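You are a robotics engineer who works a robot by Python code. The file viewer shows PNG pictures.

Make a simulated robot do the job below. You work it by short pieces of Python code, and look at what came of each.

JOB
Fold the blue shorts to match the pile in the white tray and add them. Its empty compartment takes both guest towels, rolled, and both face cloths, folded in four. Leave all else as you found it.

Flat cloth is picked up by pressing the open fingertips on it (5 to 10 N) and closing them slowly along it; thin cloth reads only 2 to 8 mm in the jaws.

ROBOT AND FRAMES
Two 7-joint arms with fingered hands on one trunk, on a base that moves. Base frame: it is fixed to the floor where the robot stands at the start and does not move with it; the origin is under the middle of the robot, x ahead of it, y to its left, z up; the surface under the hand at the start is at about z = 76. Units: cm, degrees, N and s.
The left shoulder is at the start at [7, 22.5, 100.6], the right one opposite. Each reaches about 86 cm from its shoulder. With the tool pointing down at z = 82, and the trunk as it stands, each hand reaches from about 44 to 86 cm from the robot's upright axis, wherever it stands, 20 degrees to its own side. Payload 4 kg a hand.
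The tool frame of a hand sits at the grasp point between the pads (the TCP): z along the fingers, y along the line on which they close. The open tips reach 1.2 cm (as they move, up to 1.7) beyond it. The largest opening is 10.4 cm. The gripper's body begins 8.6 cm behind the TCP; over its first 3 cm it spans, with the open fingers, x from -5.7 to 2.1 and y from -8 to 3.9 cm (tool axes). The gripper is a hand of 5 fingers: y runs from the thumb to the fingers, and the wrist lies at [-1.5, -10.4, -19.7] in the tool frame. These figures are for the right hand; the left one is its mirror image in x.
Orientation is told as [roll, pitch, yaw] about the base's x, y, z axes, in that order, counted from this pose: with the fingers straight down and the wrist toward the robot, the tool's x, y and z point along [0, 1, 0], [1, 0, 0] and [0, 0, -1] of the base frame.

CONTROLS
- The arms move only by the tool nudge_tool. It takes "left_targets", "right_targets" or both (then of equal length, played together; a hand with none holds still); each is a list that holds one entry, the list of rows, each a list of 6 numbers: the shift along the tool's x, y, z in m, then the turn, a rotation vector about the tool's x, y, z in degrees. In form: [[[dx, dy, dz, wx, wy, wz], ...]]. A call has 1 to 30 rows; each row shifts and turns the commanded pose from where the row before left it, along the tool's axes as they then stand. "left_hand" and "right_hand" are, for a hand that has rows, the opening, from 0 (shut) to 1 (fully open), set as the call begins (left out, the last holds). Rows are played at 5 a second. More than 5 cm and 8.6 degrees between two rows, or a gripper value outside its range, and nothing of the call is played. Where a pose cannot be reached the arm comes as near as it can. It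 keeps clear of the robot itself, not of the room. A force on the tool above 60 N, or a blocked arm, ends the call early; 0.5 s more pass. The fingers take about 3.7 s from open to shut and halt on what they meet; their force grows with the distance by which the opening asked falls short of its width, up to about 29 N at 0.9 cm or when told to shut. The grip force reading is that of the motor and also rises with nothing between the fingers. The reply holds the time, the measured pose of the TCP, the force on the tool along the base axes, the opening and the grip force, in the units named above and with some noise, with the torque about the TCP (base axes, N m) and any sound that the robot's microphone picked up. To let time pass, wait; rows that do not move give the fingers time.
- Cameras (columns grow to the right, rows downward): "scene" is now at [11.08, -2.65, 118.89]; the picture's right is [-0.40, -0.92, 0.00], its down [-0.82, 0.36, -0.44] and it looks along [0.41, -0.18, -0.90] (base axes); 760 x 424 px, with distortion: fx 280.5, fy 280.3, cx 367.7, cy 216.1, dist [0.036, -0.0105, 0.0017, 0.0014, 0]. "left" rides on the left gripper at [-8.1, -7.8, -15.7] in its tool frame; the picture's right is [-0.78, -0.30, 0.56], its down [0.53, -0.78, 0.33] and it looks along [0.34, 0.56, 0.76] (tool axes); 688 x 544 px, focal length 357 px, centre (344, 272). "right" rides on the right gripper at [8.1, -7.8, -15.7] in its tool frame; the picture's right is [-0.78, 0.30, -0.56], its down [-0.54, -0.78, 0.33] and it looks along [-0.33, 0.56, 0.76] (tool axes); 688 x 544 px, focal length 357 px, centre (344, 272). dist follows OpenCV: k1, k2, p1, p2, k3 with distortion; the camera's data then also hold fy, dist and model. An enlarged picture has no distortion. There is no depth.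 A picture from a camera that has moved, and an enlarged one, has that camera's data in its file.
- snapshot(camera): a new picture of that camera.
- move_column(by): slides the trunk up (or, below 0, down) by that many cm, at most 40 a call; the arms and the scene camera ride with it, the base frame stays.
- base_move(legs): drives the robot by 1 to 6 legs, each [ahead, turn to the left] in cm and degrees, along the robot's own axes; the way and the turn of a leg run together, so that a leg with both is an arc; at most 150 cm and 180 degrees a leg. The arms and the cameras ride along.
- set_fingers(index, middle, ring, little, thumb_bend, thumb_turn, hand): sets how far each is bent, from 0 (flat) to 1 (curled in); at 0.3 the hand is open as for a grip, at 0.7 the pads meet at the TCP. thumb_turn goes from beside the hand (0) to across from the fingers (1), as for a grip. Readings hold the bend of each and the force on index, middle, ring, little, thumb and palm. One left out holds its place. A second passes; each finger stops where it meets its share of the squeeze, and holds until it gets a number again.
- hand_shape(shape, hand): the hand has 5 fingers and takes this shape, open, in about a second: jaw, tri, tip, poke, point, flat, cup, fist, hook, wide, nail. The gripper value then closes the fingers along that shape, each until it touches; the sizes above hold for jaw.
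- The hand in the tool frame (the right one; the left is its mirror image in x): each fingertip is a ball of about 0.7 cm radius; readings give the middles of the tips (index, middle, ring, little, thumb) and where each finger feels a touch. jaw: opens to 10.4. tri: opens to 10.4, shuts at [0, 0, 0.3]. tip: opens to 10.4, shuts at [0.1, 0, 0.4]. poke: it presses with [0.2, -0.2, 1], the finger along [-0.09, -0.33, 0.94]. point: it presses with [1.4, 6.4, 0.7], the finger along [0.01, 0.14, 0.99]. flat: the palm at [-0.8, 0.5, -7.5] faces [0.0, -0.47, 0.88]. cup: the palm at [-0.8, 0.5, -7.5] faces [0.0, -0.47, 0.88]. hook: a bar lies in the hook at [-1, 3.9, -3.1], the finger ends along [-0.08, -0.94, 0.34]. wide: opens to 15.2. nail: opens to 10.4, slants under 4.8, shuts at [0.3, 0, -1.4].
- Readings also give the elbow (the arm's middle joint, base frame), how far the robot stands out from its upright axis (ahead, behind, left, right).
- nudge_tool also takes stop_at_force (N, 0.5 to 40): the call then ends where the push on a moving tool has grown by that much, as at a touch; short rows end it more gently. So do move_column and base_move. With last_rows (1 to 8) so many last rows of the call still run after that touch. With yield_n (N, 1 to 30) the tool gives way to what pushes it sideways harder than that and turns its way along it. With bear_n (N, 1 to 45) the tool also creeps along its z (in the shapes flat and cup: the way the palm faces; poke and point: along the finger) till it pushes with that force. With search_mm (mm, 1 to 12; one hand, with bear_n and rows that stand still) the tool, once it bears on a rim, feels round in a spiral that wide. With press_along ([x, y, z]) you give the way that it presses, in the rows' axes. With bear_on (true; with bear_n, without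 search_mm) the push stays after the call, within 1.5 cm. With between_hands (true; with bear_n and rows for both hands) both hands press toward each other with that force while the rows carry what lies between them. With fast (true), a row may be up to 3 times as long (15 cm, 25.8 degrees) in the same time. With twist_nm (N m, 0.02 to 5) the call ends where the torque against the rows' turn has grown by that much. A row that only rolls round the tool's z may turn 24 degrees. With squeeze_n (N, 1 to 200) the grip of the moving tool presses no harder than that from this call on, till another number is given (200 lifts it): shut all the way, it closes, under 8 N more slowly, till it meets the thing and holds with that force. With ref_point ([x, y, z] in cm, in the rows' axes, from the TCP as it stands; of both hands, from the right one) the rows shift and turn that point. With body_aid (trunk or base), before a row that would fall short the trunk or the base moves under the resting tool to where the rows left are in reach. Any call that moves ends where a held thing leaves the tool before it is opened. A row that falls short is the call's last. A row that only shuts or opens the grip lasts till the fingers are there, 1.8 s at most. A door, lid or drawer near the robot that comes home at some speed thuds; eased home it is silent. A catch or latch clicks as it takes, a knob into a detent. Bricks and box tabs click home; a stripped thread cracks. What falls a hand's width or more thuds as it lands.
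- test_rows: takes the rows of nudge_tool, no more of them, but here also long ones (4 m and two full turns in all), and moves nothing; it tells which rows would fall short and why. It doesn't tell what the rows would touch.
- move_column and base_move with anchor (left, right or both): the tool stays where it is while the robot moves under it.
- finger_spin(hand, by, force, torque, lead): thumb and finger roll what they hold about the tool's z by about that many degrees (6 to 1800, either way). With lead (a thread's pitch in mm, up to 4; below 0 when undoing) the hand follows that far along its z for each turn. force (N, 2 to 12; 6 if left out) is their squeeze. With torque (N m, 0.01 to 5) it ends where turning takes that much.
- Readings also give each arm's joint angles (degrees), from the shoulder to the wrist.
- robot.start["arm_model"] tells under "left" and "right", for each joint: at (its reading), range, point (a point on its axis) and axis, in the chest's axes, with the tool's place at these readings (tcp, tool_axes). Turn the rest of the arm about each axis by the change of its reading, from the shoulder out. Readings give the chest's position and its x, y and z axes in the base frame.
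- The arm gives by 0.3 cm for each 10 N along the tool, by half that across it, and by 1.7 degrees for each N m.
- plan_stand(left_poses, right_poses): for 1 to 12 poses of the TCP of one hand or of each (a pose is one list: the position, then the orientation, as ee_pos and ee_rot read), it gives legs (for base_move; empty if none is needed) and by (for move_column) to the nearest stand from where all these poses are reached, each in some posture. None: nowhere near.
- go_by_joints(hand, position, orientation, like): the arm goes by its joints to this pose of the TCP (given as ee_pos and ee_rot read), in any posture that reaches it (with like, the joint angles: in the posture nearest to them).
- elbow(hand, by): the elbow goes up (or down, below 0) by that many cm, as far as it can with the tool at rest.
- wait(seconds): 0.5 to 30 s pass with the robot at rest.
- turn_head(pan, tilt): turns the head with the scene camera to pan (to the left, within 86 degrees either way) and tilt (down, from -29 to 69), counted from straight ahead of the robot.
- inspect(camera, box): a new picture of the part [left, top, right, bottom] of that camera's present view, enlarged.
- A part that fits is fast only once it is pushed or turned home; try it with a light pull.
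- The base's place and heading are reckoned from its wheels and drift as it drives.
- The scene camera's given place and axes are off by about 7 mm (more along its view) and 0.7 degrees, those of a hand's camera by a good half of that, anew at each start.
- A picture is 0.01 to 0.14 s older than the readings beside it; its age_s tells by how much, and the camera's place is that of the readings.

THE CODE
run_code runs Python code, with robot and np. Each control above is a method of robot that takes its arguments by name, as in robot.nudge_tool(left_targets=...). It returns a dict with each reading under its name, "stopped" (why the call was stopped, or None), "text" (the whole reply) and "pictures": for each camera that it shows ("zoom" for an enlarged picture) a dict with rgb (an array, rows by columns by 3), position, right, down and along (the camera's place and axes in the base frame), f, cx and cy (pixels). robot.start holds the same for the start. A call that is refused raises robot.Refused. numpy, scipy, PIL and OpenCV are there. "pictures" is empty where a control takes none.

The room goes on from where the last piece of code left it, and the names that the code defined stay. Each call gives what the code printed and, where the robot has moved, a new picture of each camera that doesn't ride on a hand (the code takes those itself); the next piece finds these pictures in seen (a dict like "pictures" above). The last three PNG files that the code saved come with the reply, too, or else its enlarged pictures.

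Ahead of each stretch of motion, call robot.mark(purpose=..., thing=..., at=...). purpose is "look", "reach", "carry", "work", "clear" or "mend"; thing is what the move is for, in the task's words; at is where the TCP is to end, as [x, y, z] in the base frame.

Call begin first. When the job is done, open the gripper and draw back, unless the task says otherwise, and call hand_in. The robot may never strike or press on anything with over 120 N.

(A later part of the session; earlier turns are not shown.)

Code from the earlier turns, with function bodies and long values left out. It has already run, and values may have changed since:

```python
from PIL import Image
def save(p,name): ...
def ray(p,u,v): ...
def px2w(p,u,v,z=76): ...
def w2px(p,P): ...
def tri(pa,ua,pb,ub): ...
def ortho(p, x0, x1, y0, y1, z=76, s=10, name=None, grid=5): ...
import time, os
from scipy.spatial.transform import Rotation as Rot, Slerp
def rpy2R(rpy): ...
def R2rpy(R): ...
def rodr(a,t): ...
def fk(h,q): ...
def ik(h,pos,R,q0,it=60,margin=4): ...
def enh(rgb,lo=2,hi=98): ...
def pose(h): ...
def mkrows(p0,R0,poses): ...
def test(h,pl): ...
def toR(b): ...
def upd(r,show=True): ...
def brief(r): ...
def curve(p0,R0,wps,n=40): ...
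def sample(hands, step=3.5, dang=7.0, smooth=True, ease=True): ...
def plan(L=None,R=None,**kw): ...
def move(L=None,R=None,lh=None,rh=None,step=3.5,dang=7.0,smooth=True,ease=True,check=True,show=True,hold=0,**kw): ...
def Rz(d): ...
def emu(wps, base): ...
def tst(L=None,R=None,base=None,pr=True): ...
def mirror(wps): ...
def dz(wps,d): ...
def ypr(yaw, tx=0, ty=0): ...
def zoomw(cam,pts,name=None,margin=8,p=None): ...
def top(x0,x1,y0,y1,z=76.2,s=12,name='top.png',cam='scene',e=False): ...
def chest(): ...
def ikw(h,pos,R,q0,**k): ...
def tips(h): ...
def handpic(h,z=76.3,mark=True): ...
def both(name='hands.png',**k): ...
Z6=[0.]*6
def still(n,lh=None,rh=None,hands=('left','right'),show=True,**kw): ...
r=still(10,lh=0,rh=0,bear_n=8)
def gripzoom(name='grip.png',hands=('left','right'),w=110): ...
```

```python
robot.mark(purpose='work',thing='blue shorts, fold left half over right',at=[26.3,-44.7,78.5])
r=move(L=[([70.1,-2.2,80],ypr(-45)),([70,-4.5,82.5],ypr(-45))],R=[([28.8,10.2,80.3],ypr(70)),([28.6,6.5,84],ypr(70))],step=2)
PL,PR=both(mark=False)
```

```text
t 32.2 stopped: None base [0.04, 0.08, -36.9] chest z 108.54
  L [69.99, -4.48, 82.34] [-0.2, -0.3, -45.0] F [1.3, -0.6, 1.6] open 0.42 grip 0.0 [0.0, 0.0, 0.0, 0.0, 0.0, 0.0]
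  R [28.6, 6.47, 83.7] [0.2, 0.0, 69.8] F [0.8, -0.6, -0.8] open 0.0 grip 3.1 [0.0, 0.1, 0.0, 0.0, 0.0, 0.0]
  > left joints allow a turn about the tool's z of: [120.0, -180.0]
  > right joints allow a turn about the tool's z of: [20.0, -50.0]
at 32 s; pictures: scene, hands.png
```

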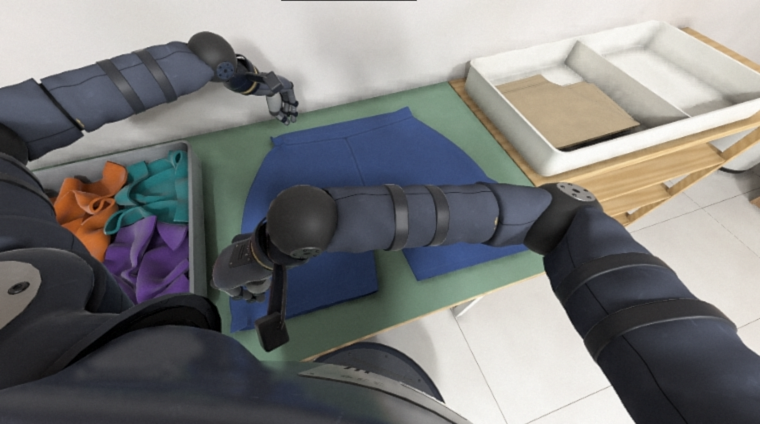

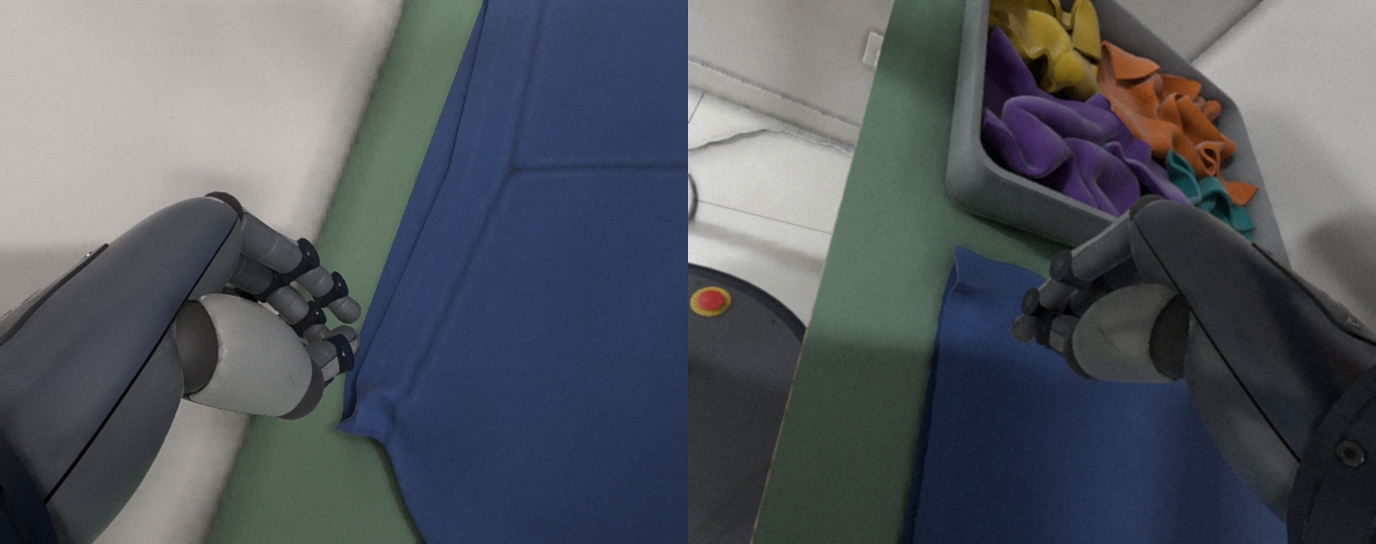

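```python
ortho(PL,58,80,-14,8,z=76.3,s=30,name='a.png',grid=2);ortho(PR,20,42,-2,20,z=76.3,s=30,name='b.png',grid=2)
def cat(names,out):
    ims=[np.array(Image.open(n).convert('RGB')) for n in names];H=max(i.shape[0] for i in ims)
    ims=[np.pad(i,((0,H-i.shape[0]),(0,0),(0,0))) for i in ims]
    for n in names: os.remove(n)
    Image.fromarray(np.hstack(ims)).save(out)
cat(['a.png','b.png'],'ab.png')
print(r['left_fingertips'],r['right_fingertips'])
gripzoom()
```

```text
[[-0.75, 1.14, 0.41], [1.08, 0.02, 0.17], [2.85, 0.32, 0.06], [4.25, 0.59, -1.2], [-0.14, 0.0, -0.14]] [[0.83, -0.19, 0.08], [-1.15, 0.49, 0.55], [-2.71, 0.27, 0.01], [-4.3, 0.53, -1.17], [-0.2, 0.66, -0.21]]
at 32 s; pictures: ab.png, grip.png
```

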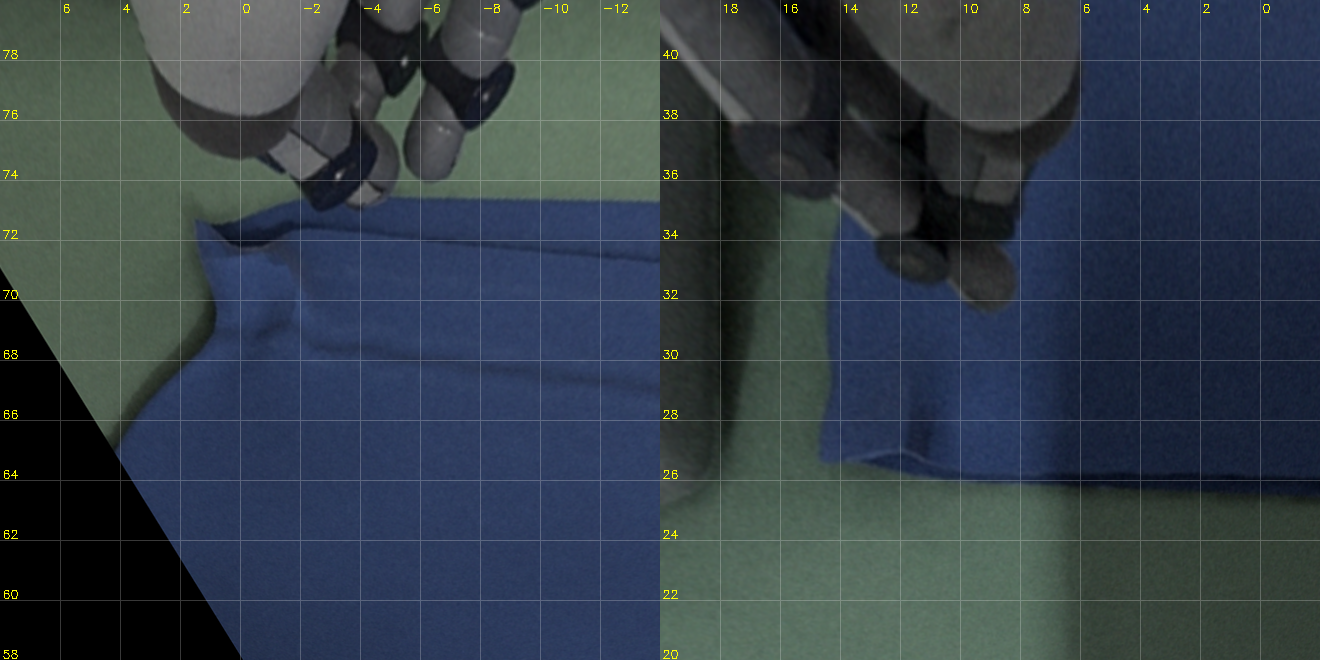

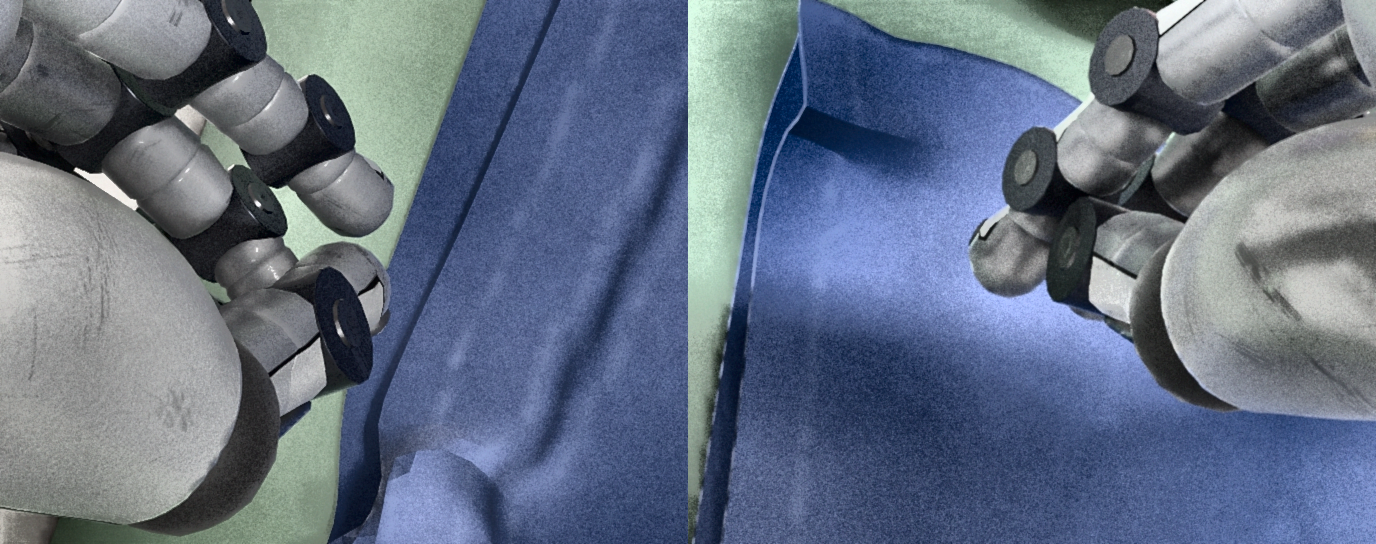

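```python
def tl(R,ax=0,ay=0,az=0): return toR(R)@Rot.from_rotvec([ax,ay,az],degrees=True).as_matrix()
robot.mark(purpose='mend',thing='blue shorts, grip the left corners anew',at=[29.7,10,77.4])
RL=tl(ypr(-70),-1.5);RR=tl(ypr(70),-1.5)
r=move(L=[([69.3,-3.3,81.5],RL),([69.1,-3.05,77.5],RL)],R=[([29.5,9.6,81.5],RR),([29.7,10.0,77.45],RR)],lh=0.62,rh=0.62,step=1.0,dang=4,hold=2)
r=still(5,bear_n=9)
print(r['left_fingertips'],r['right_fingertips'],r['left_ft_torque'],r['right_ft_torque'])
PL,PR=both()
```

```text
t 35.6 stopped: None base [0.04, 0.08, -36.9] chest z 108.52
  L [69.12, -2.98, 77.51] [-0.2, -1.2, -70.1] F [1.2, -0.5, 2.1] open 6.29 grip 0.1 [0.1, 0.0, 0.0, 0.1, 0.0, 0.1]
  R [29.71, 10.04, 77.51] [-0.1, -1.4, 70.4] F [0.0, -1.8, 0.5] open 6.36 grip 0.0 [0.0, 0.1, 0.0, 0.0, 0.0, 0.1]
  > left joints allow a turn about the tool's z of: [130.0, -190.0]
  > right joints allow a turn about the tool's z of: [20.0, -30.0]
t 37.1 stopped: None base [0.04, 0.08, -36.9] chest z 108.52
  L [69.13, -3.05, 77.4] [0.1, -1.4, -70.0] F [0.6, 1.0, 8.9] open 6.5 grip 0.1 [0.1, 0.1, 0.1, 0.1, 0.0, 0.1]
  R [29.64, 10.06, 77.33] [-0.2, -1.0, 70.5] F [2.0, -0.7, 8.4] open 6.42 grip 0.2 [0.1, 0.0, 0.0, 0.0, 0.0, 0.1]
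  > left joints allow a turn about the tool's z of: [130.0, -190.0]
  > right joints allow a turn about the tool's z of: [20.0, -30.0]
[[-0.62, 3.93, 0.34], [1.09, 3.87, 0.4], [2.7, 4.03, 0.0], [4.28, 4.19, -1.3], [0.0, -4.14, 0.3]] [[0.55, 3.92, 0.42], [-1.1, 3.99, 0.42], [-2.74, 3.9, 0.07], [-4.29, 4.26, -1.21], [-0.03, -3.99, 0.3]] [0.1, -0.03, 0.37] [-0.22, 0.16, 0.1]
at 37 s; pictures: scene, hands.png
```

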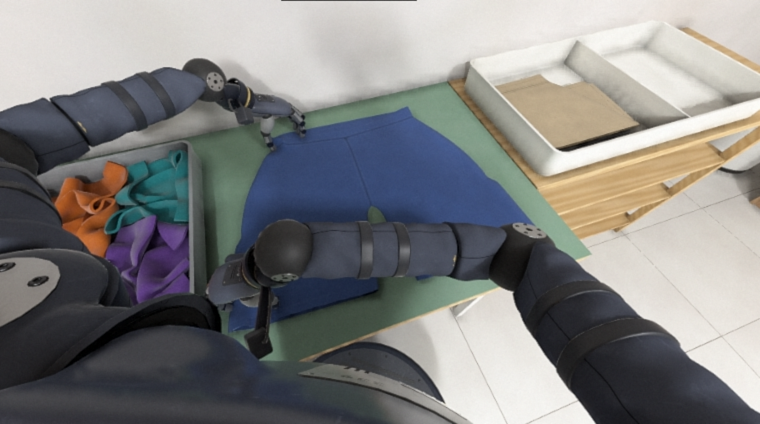

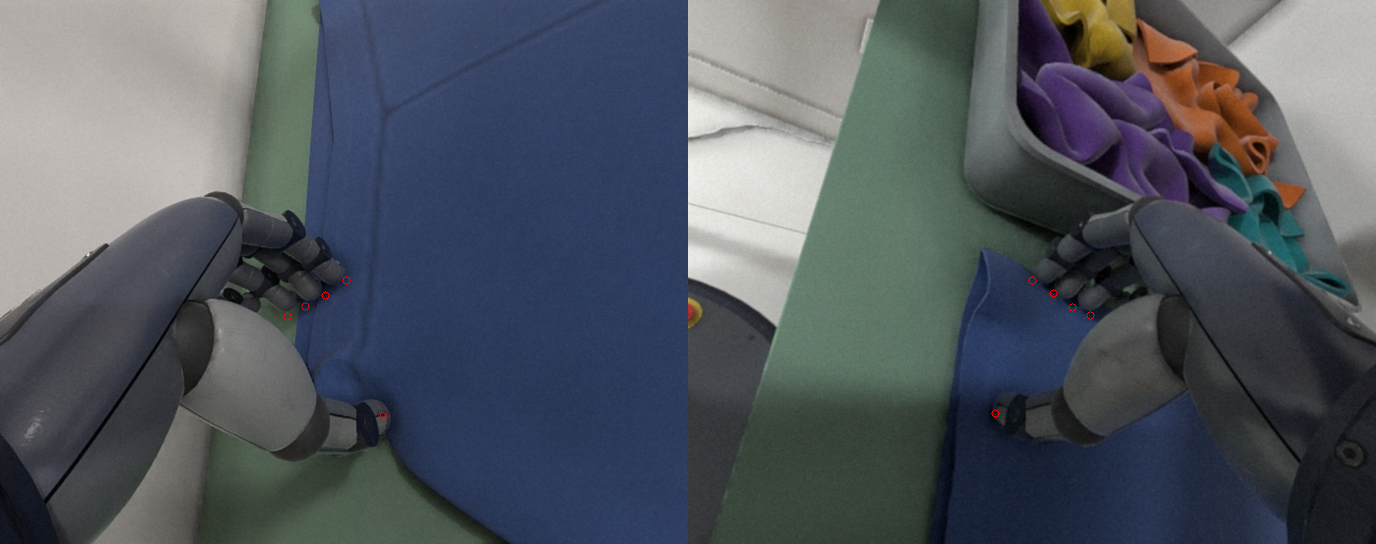

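```python
n=9
r=upd(robot.nudge_tool(left_targets=[[[0,0.025/n,0,0,0,0]]*n+[Z6]],right_targets=[[[0,-0.025/n,0,0,0,0]]*n+[Z6]],left_hand=0.13,right_hand=0.13,bear_n=8,squeeze_n=7))
print(r['left_fingertips'],r['right_fingertips'])
gripzoom(w=130)
```

```text
t 39.6 stopped: None base [0.04, 0.08, -36.9] chest z 108.52
  L [69.88, -5.37, 77.37] [-0.2, -1.2, -70.0] F [-2.2, 3.4, 8.4] open 1.61 grip 7.1 [0.0, 0.0, 0.1, 0.0, 0.0, 0.0]
  R [28.87, 7.91, 77.26] [-0.4, -1.8, 70.5] F [3.3, 2.8, 7.8] open 1.26 grip 3.0 [0.0, 0.0, 0.1, 0.0, 0.1, 0.1]
  > left joints allow a turn about the tool's z of: [80.0, -200.0]
  > right joints allow a turn about the tool's z of: [20.0, -50.0]
[[-0.57, 0.75, 0.34], [1.06, 0.88, 0.31], [2.73, 0.54, 0.02], [4.19, 0.76, -1.08], [-0.23, -2.04, 0.16]] [[0.58, 0.8, 0.22], [-1.06, 0.99, 0.39], [-2.67, 0.5, 0.04], [-4.19, 0.58, -1.21], [0.01, -1.45, 0.2]]
at 40 s; pictures: scene, grip.png
```

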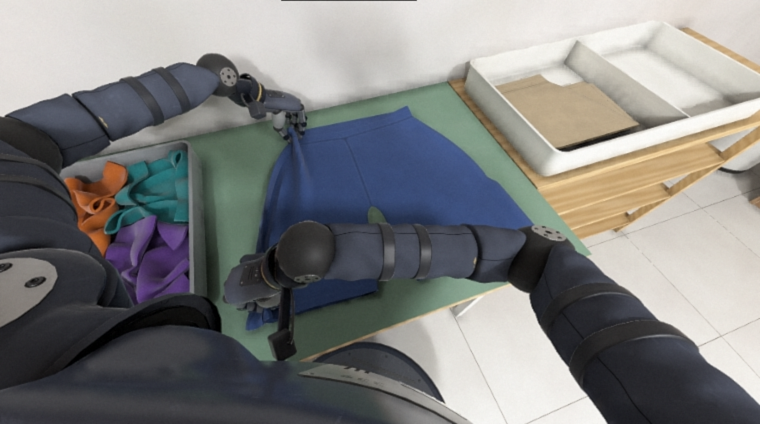

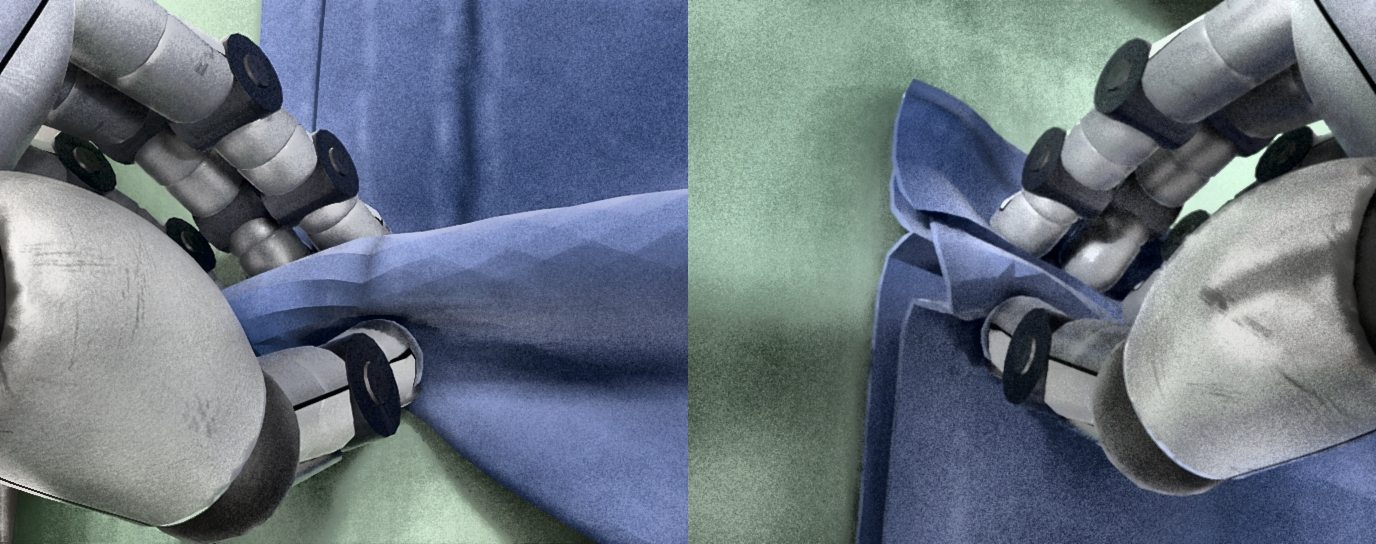

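```python
r=still(4,lh=0,rh=0,bear_n=5,squeeze_n=10)
print(r['left_fingertips'],r['right_fingertips'])
robot.mark(purpose='work',thing='blue shorts, fold left half over right',at=[26.3,-43,78.5])
r=move(L=[([69.9,-5.6,80],ypr(-70)),([69.8,-7,83.5],ypr(-68))],R=[([28.8,7.6,80.5],ypr(70)),([28.6,5,86],ypr(70))],step=2)
print(r['left_fingertips'],r['right_fingertips'])
PL,PR=both(mark=False)
```

```text
t 41.6 stopped: None base [0.04, 0.08, -36.9] chest z 108.52
  L [69.87, -5.43, 77.55] [-0.2, -1.3, -70.2] F [-2.0, 1.7, 6.0] open 0.0 grip 10.7 [0.0, 0.1, 0.0, 0.0, 0.0, 0.0]
  R [28.91, 7.8, 77.34] [-0.3, -1.7, 70.5] F [2.9, 2.0, 5.3] open 0.38 grip 10.1 [0.1, 0.0, 0.0, 0.0, 0.1, 0.0]
  > left joints allow a turn about the tool's z of: [90.0, -200.0]
  > right joints allow a turn about the tool's z of: [20.0, -50.0]
[[-0.46, 0.18, 0.42], [1.05, 0.31, 0.45], [2.79, 0.07, 0.02], [4.35, 0.16, -1.14], [-0.09, -1.56, 0.27]] [[0.51, 0.48, 0.4], [-1.01, 0.58, 0.35], [-2.8, 0.07, 0.04], [-4.31, 0.19, -1.18], [-0.14, -1.24, 0.22]]
t 43.3 stopped: None base [0.04, 0.08, -36.9] chest z 108.46
  L [69.87, -6.94, 83.39] [-0.1, 0.2, -67.7] F [-1.9, -0.4, 1.4] open 0.0 grip 9.5 [0.0, 0.0, 0.1, 0.0, 0.1, 0.0]
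  R [28.57, 4.88, 85.63] [0.3, 0.2, 69.6] F [1.8, -0.8, -0.8] open 0.35 grip 10.2 [0.0, 0.0, 0.1, 0.1, 0.0, 0.0]
  > left joints allow a turn about the tool's z of: [90.0, -190.0]
  > right joints allow a turn about the tool's z of: [30.0, -60.0]
[[-0.74, 0.22, 0.36], [1.06, 0.04, 0.43], [2.79, 0.07, 0.02], [4.35, 0.16, -1.14], [-0.25, -1.54, 0.4]] [[0.51, 0.48, 0.4], [-0.99, 0.51, 0.38], [-2.78, 0.01, 0.03], [-4.31, 0.19, -1.18], [-0.14, -1.24, 0.22]]
at 44 s; pictures: scene, hands.png
```

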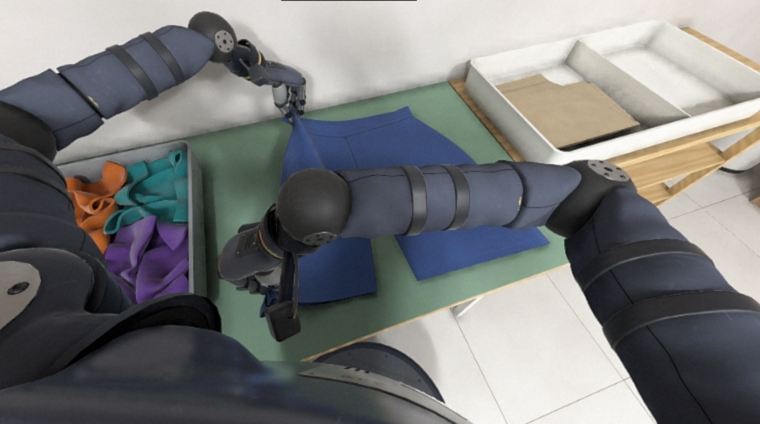

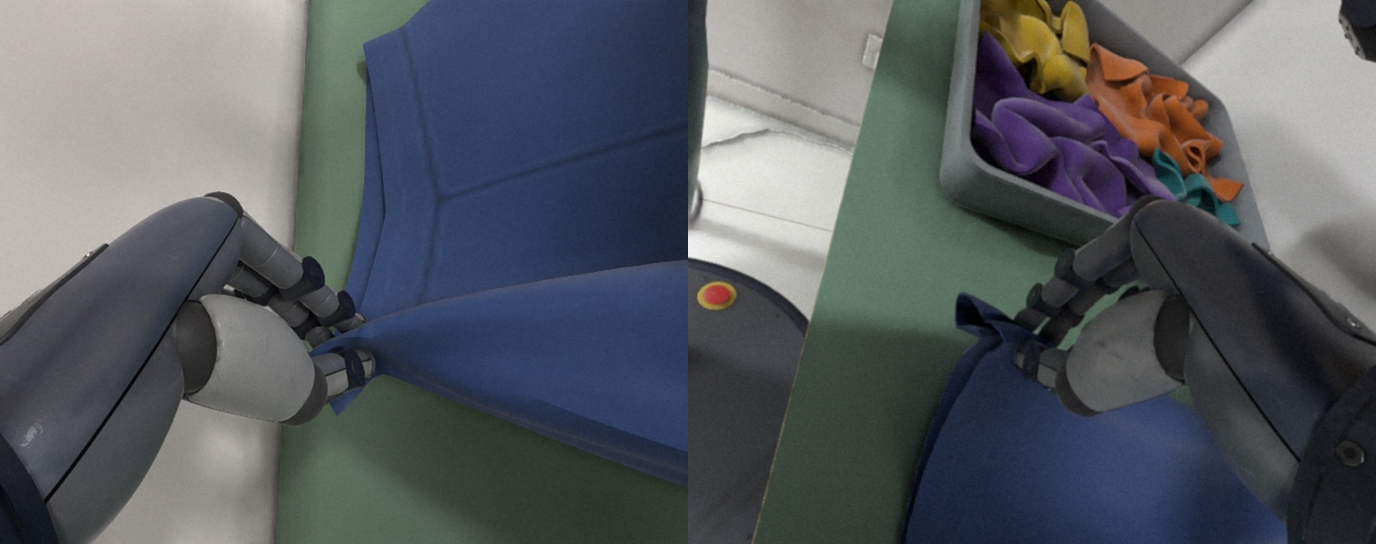

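```python
Rw=[([28.2,-5,92.5],ypr(72,5)),([27.6,-16.7,95.5],ypr(75,15)),([27,-29,90.5],ypr(78,28)),([26.6,-37,83],ypr(80,37)),([26.5,-40,78.8],ypr(80,40))]
Lw=[([69.6,-12.5,86],ypr(-68,4)),([69.2,-18.7,87.3],ypr(-66,10)),([68.8,-25,85],ypr(-62,16)),([68.6,-29.2,81.3],ypr(-60,20)),([68.5,-30.9,78.8],ypr(-60,22))]
r=move(L=Lw,R=Rw,step=2.6)
print(r['left_fingertips'],r['right_fingertips'])
PL,PR=both(mark=False)
```

```text
t 48.5 stopped: None base [0.04, 0.08, -36.9] chest z 108.5
  L [68.5, -30.99, 78.84] [11.7, 18.6, -58.0] F [0.0, -1.8, 2.7] open 0.0 grip 10.2 [0.0, 0.0, 0.0, 0.0, 0.0, 0.0]
  R [26.56, -39.96, 78.96] [8.2, -39.2, 77.2] F [3.0, 0.2, 0.0] open 0.35 grip 9.8 [0.1, 0.0, 0.1, 0.0, 0.0, 0.1]
  > left joints allow a turn about the tool's z of: [10.0, -50.0]
  > right joints allow a turn about the tool's z of: [280.0, -80.0]
[[-0.74, 0.22, 0.36], [1.16, -0.05, 0.47], [2.79, 0.07, 0.02], [4.35, 0.16, -1.14], [-0.25, -1.54, 0.4]] [[0.66, 0.46, 0.46], [-0.99, 0.51, 0.38], [-2.82, 0.1, -0.04], [-4.31, 0.19, -1.18], [-0.14, -1.24, 0.22]]
at 49 s; pictures: scene, hands.png
```

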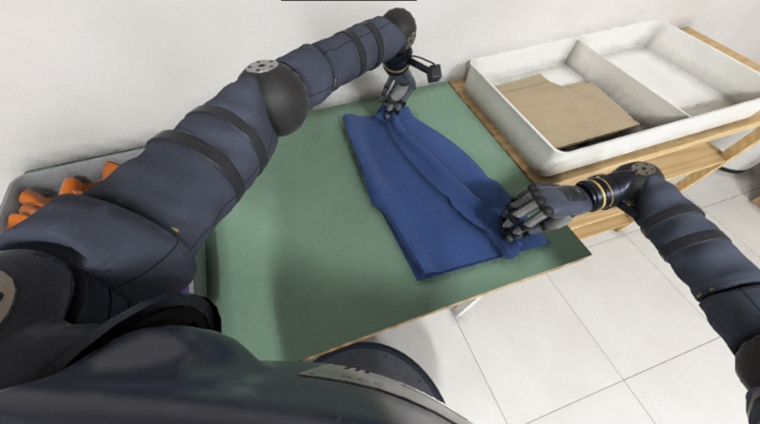

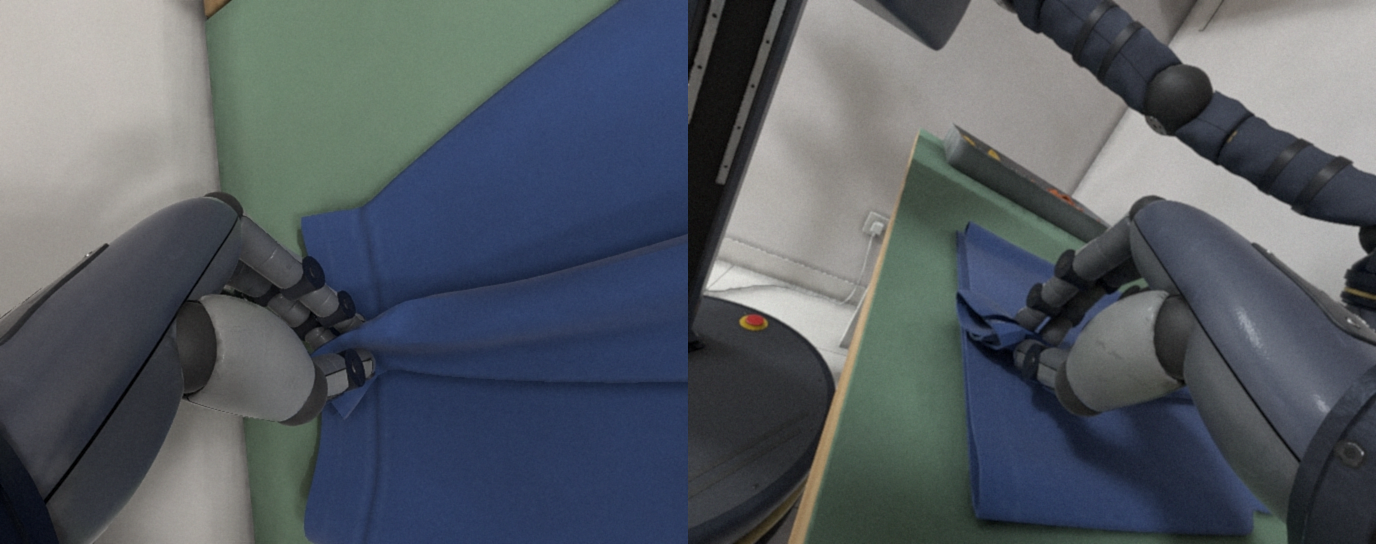

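```python
Zs=top(17,80,-56,-8,z=76.6,s=14,name='top.png',e=True)
Image.fromarray(Zs['rgb']).save('z.png')
```

```text
at 49 s; pictures: top.png, z.png
```

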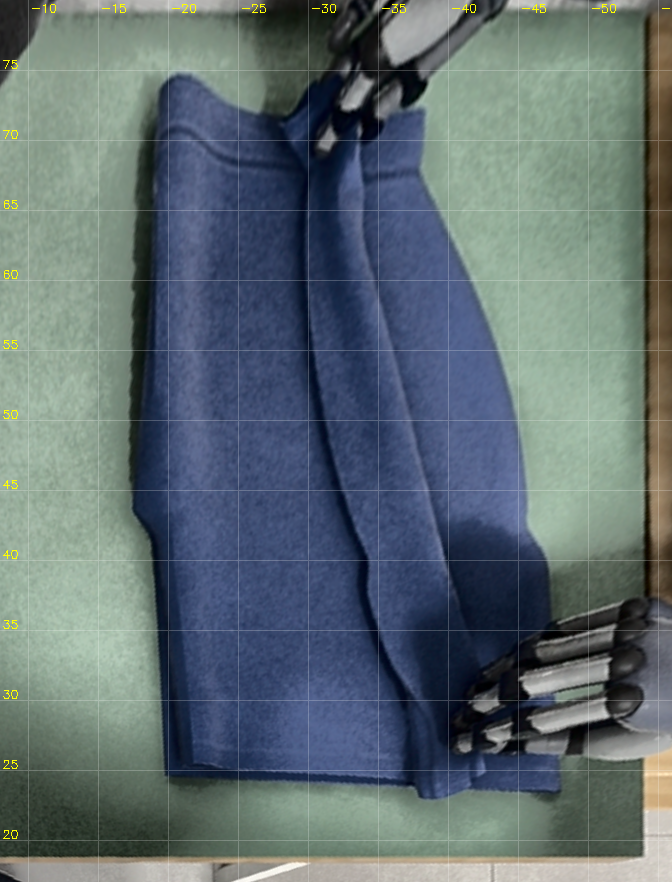

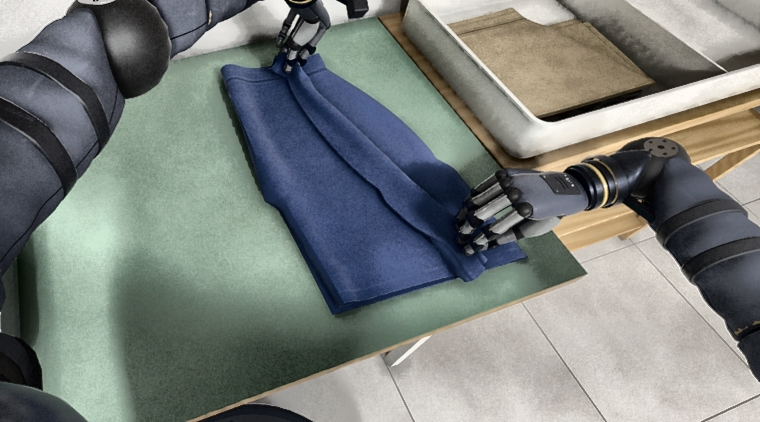

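```python
robot.mark(purpose='clear',thing='blue shorts',at=[28,-46,86])
r=move(L=[([68.5,-30.9,79.2],ypr(-60,22))],R=[([26.6,-39.5,79.6],ypr(80,40))],lh=0.3,rh=0.3,step=0.3,hold=2,show=False)
r=move(L=[([68,-31.3,82],ypr(-60,20)),([65,-28,88],ypr(-60,10))],R=[([26.8,-42,82],ypr(80,38)),([29,-45,88],ypr(80,25))],step=2.5)
Zs=top(17,80,-56,-8,z=76.6,s=14,name='top.png',e=True)
PL,PR=both(mark=False)
```

```text
t 51.5 stopped: None base [0.04, 0.08, -36.9] chest z 108.43
  L [65.03, -28.02, 88.02] [5.3, 8.8, -59.8] F [1.2, -1.2, 2.4] open 3.19 grip 0.2 [0.0, 0.1, 0.1, 0.0, 0.1, 0.0]
  R [28.93, -45.04, 87.99] [4.9, -24.8, 78.9] F [-0.2, -1.3, -0.7] open 3.22 grip 0.1 [0.0, 0.0, 0.0, 0.0, 0.0, 0.0]
  > left joints allow a turn about the tool's z of: [60.0, -100.0]
  > right joints allow a turn about the tool's z of: [270.0, -80.0]
at 51 s; pictures: scene, top.png, hands.png
```

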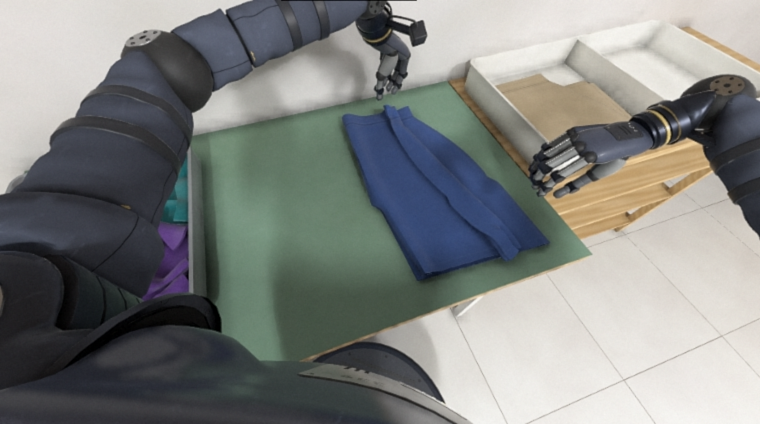

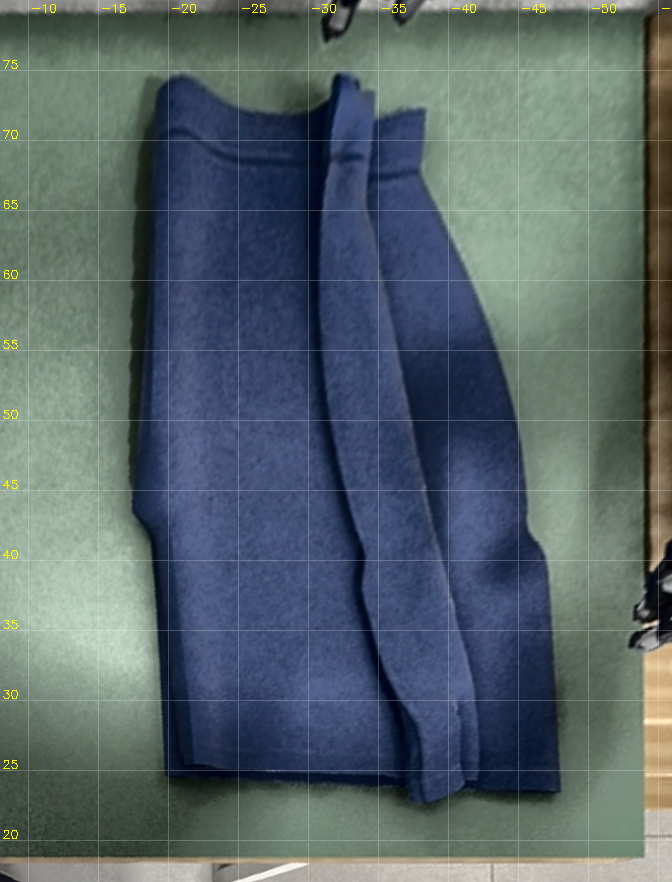

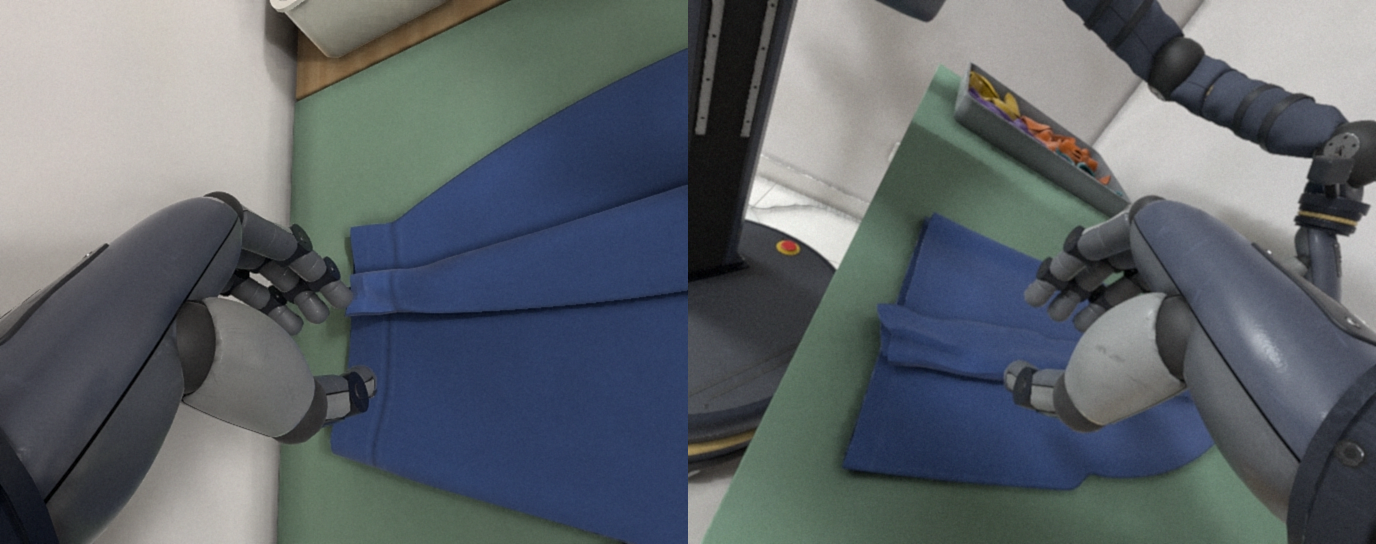

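```python
robot.mark(purpose='work',thing='blue shorts, smooth the side seam flat',at=[39,-47,77.9])
r=move(L=[([61,-27,82],ypr(-55)),([59,-28,77.9],ypr(-55))],R=[([37,-34,83],ypr(80,5)),([38,-31.3,77.9],ypr(80))],lh=0.08,rh=0.08,step=2.5)
r=move(L=[([59,-35.5,77.85],ypr(-55))],R=[([38,-40,77.85],ypr(80))],step=1.2)
Zs=top(17,80,-56,-8,z=76.6,s=14,name='top.png',e=True)
PL,PR=both(mark=False)
```

```text
t 54.0 stopped: None base [0.04, 0.08, -36.9] chest z 108.48
  L [58.89, -27.97, 77.97] [-0.4, 0.1, -54.9] F [1.8, 0.8, 3.1] open 0.7 grip 0.0 [0.0, 0.0, 0.0, 0.0, 0.0, 0.1]
  R [38.16, -31.31, 77.92] [-0.1, -0.1, 79.9] F [0.8, -1.3, 0.0] open 0.74 grip 0.0 [0.0, 0.0, 0.1, 0.0, 0.0, 0.1]
  > left joints allow a turn about the tool's z of: [100.0, -130.0]
  > right joints allow a turn about the tool's z of: [210.0, -120.0]
t 56.5 stopped: None base [0.04, 0.08, -36.9] chest z 108.6
  L [59.03, -35.55, 77.85] [0.3, 0.1, -54.9] F [2.5, -0.2, 3.5] open 0.7 grip 0.1 [0.0, 0.1, 0.0, 0.1, 0.1, 0.0]
  R [37.94, -40.0, 77.95] [-0.1, 0.2, 79.9] F [0.5, -0.8, 0.4] open 0.82 grip 0.1 [0.1, 0.1, 0.0, 0.1, 0.0, 0.0]
  > left joints allow a turn about the tool's z of: [70.0, -90.0]
  > right joints allow a turn about the tool's z of: [230.0, -100.0]
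at 57 s; pictures: scene, top.png, hands.png
```

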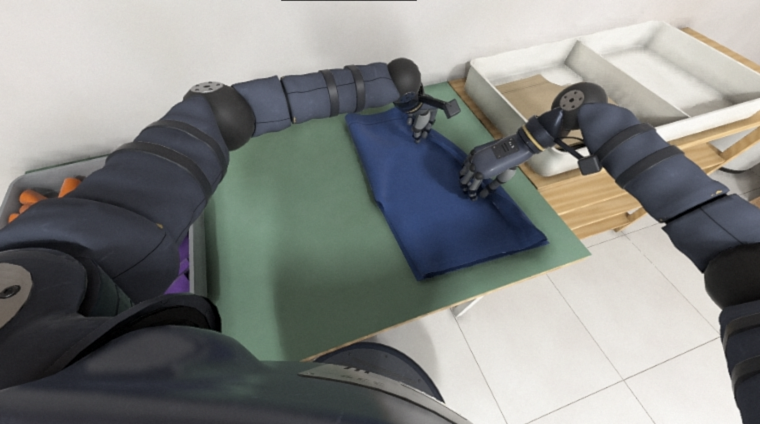

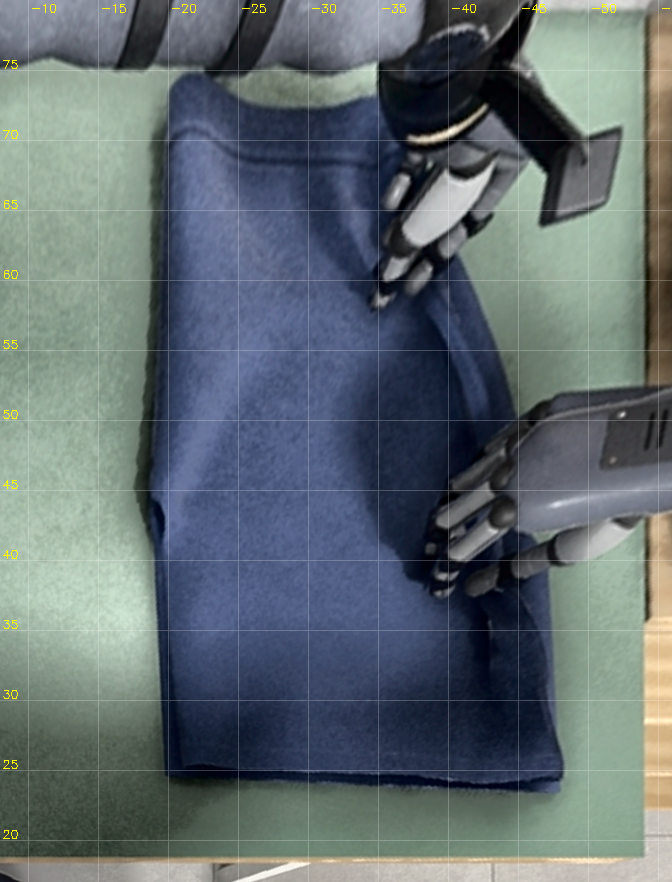

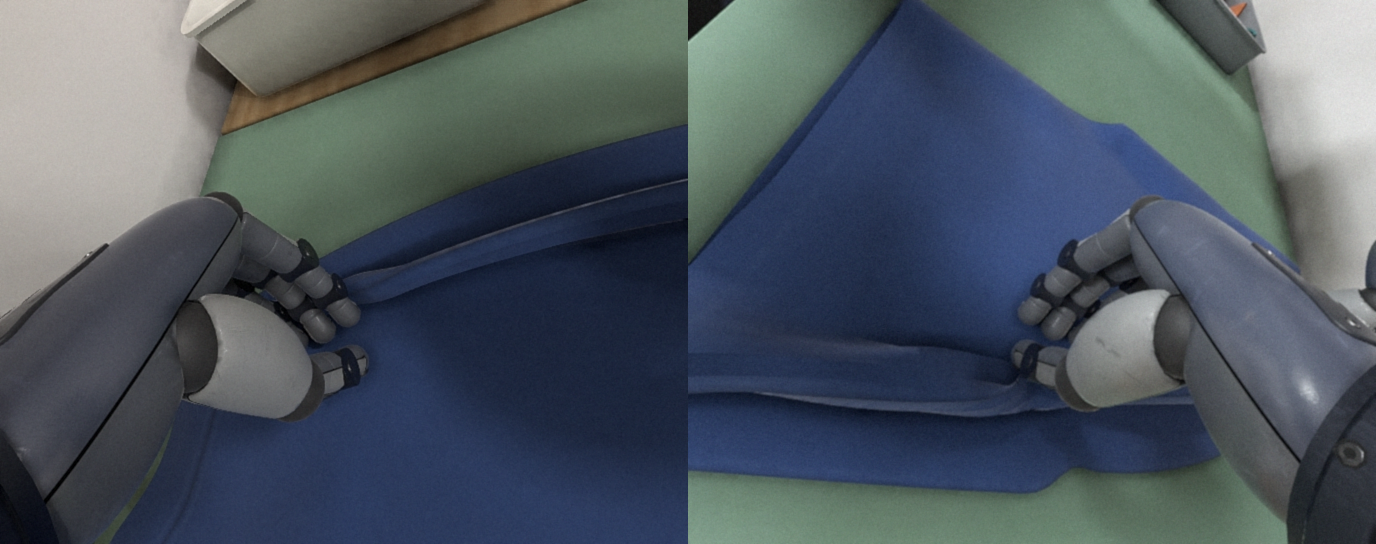

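```python
r=move(L=[([59,-37.3,78.6],ypr(-55)),([59,-40.5,79.2],ypr(-55)),([58,-42,83],ypr(-55))],R=[([38,-42,78.7],ypr(80)),([38,-46,79.3],ypr(80)),([37,-49,84],ypr(80))],step=1.5)
Zs=top(17,80,-56,-8,z=76.6,s=14,name='top.png',e=True)
PL,PR=both(mark=False)
```

```text
t 59.0 stopped: None base [0.04, 0.08, -36.9] chest z 108.47
  L [57.97, -42.02, 82.95] [-0.2, -0.1, -54.9] F [1.1, -0.5, 2.5] open 0.64 grip 0.1 [0.1, 0.0, 0.1, 0.1, 0.0, 0.0]
  R [37.04, -48.98, 83.92] [-0.1, 0.0, 79.9] F [0.3, -1.0, -0.7] open 0.82 grip 0.1 [0.0, 0.0, 0.0, 0.1, 0.1, 0.1]
  > left joints allow a turn about the tool's z of: [50.0, -70.0]
  > right joints allow a turn about the tool's z of: [250.0, -80.0]
at 59 s; pictures: scene, top.png, hands.png
```

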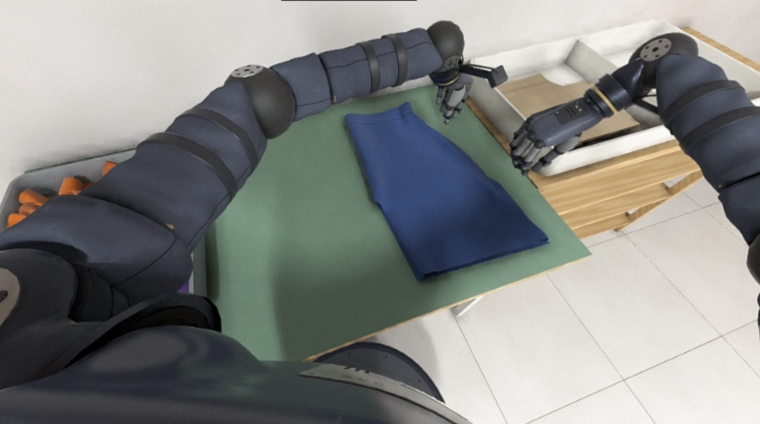

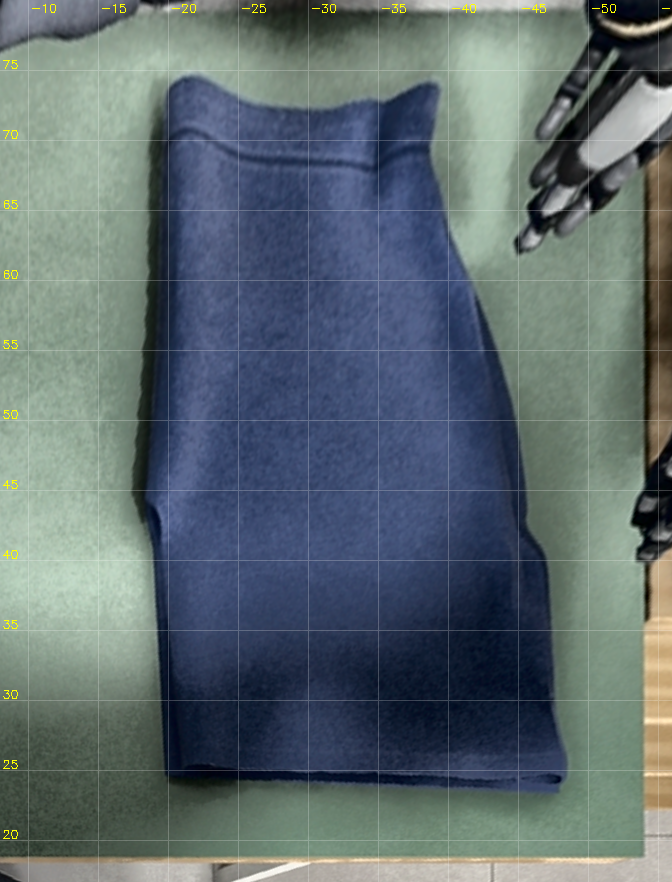

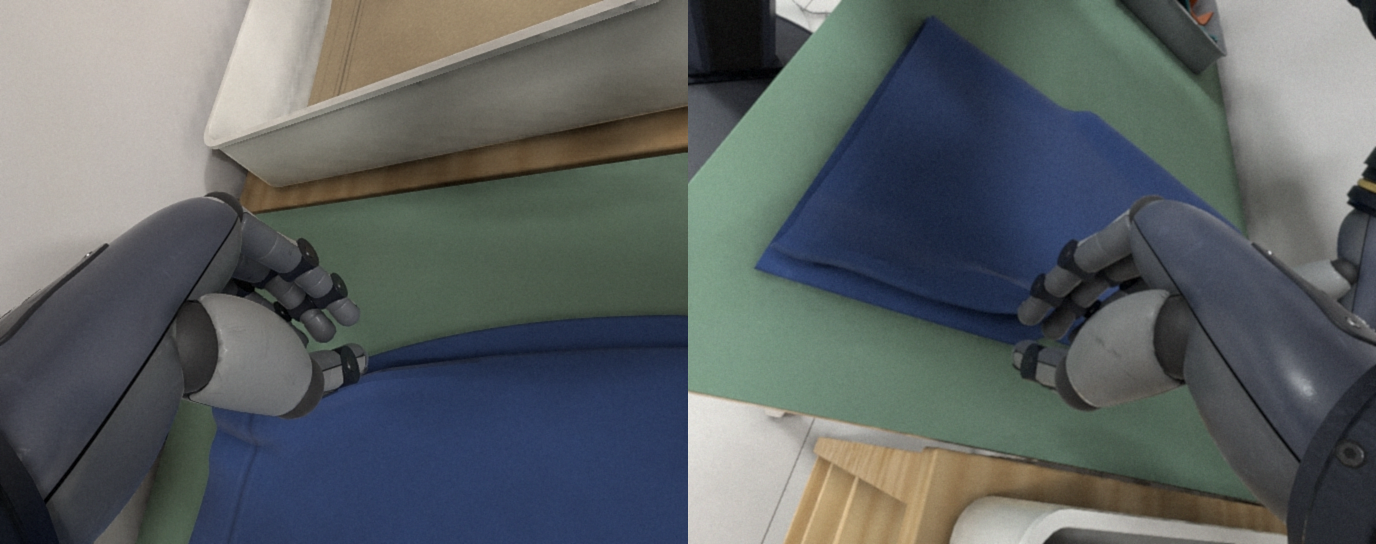

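```python
a=robot.inspect(camera='right',box=[50,180,400,380])['pictures']['zoom'];b=robot.inspect(camera='left',box=[338,280,688,480])['pictures']['zoom']
Image.fromarray(np.vstack([enh(a['rgb']),enh(b['rgb'])])).save('z.png')
c=zoomw('scene',[[23,-49,76],[75,-40,76],[23,-18,76],[75,-18,76]]);Image.fromarray(enh(c['rgb'])).resize((1520,848),Image.BICUBIC).save('z2.png')
```

```text
at 59 s; pictures: z.png, z2.png
```

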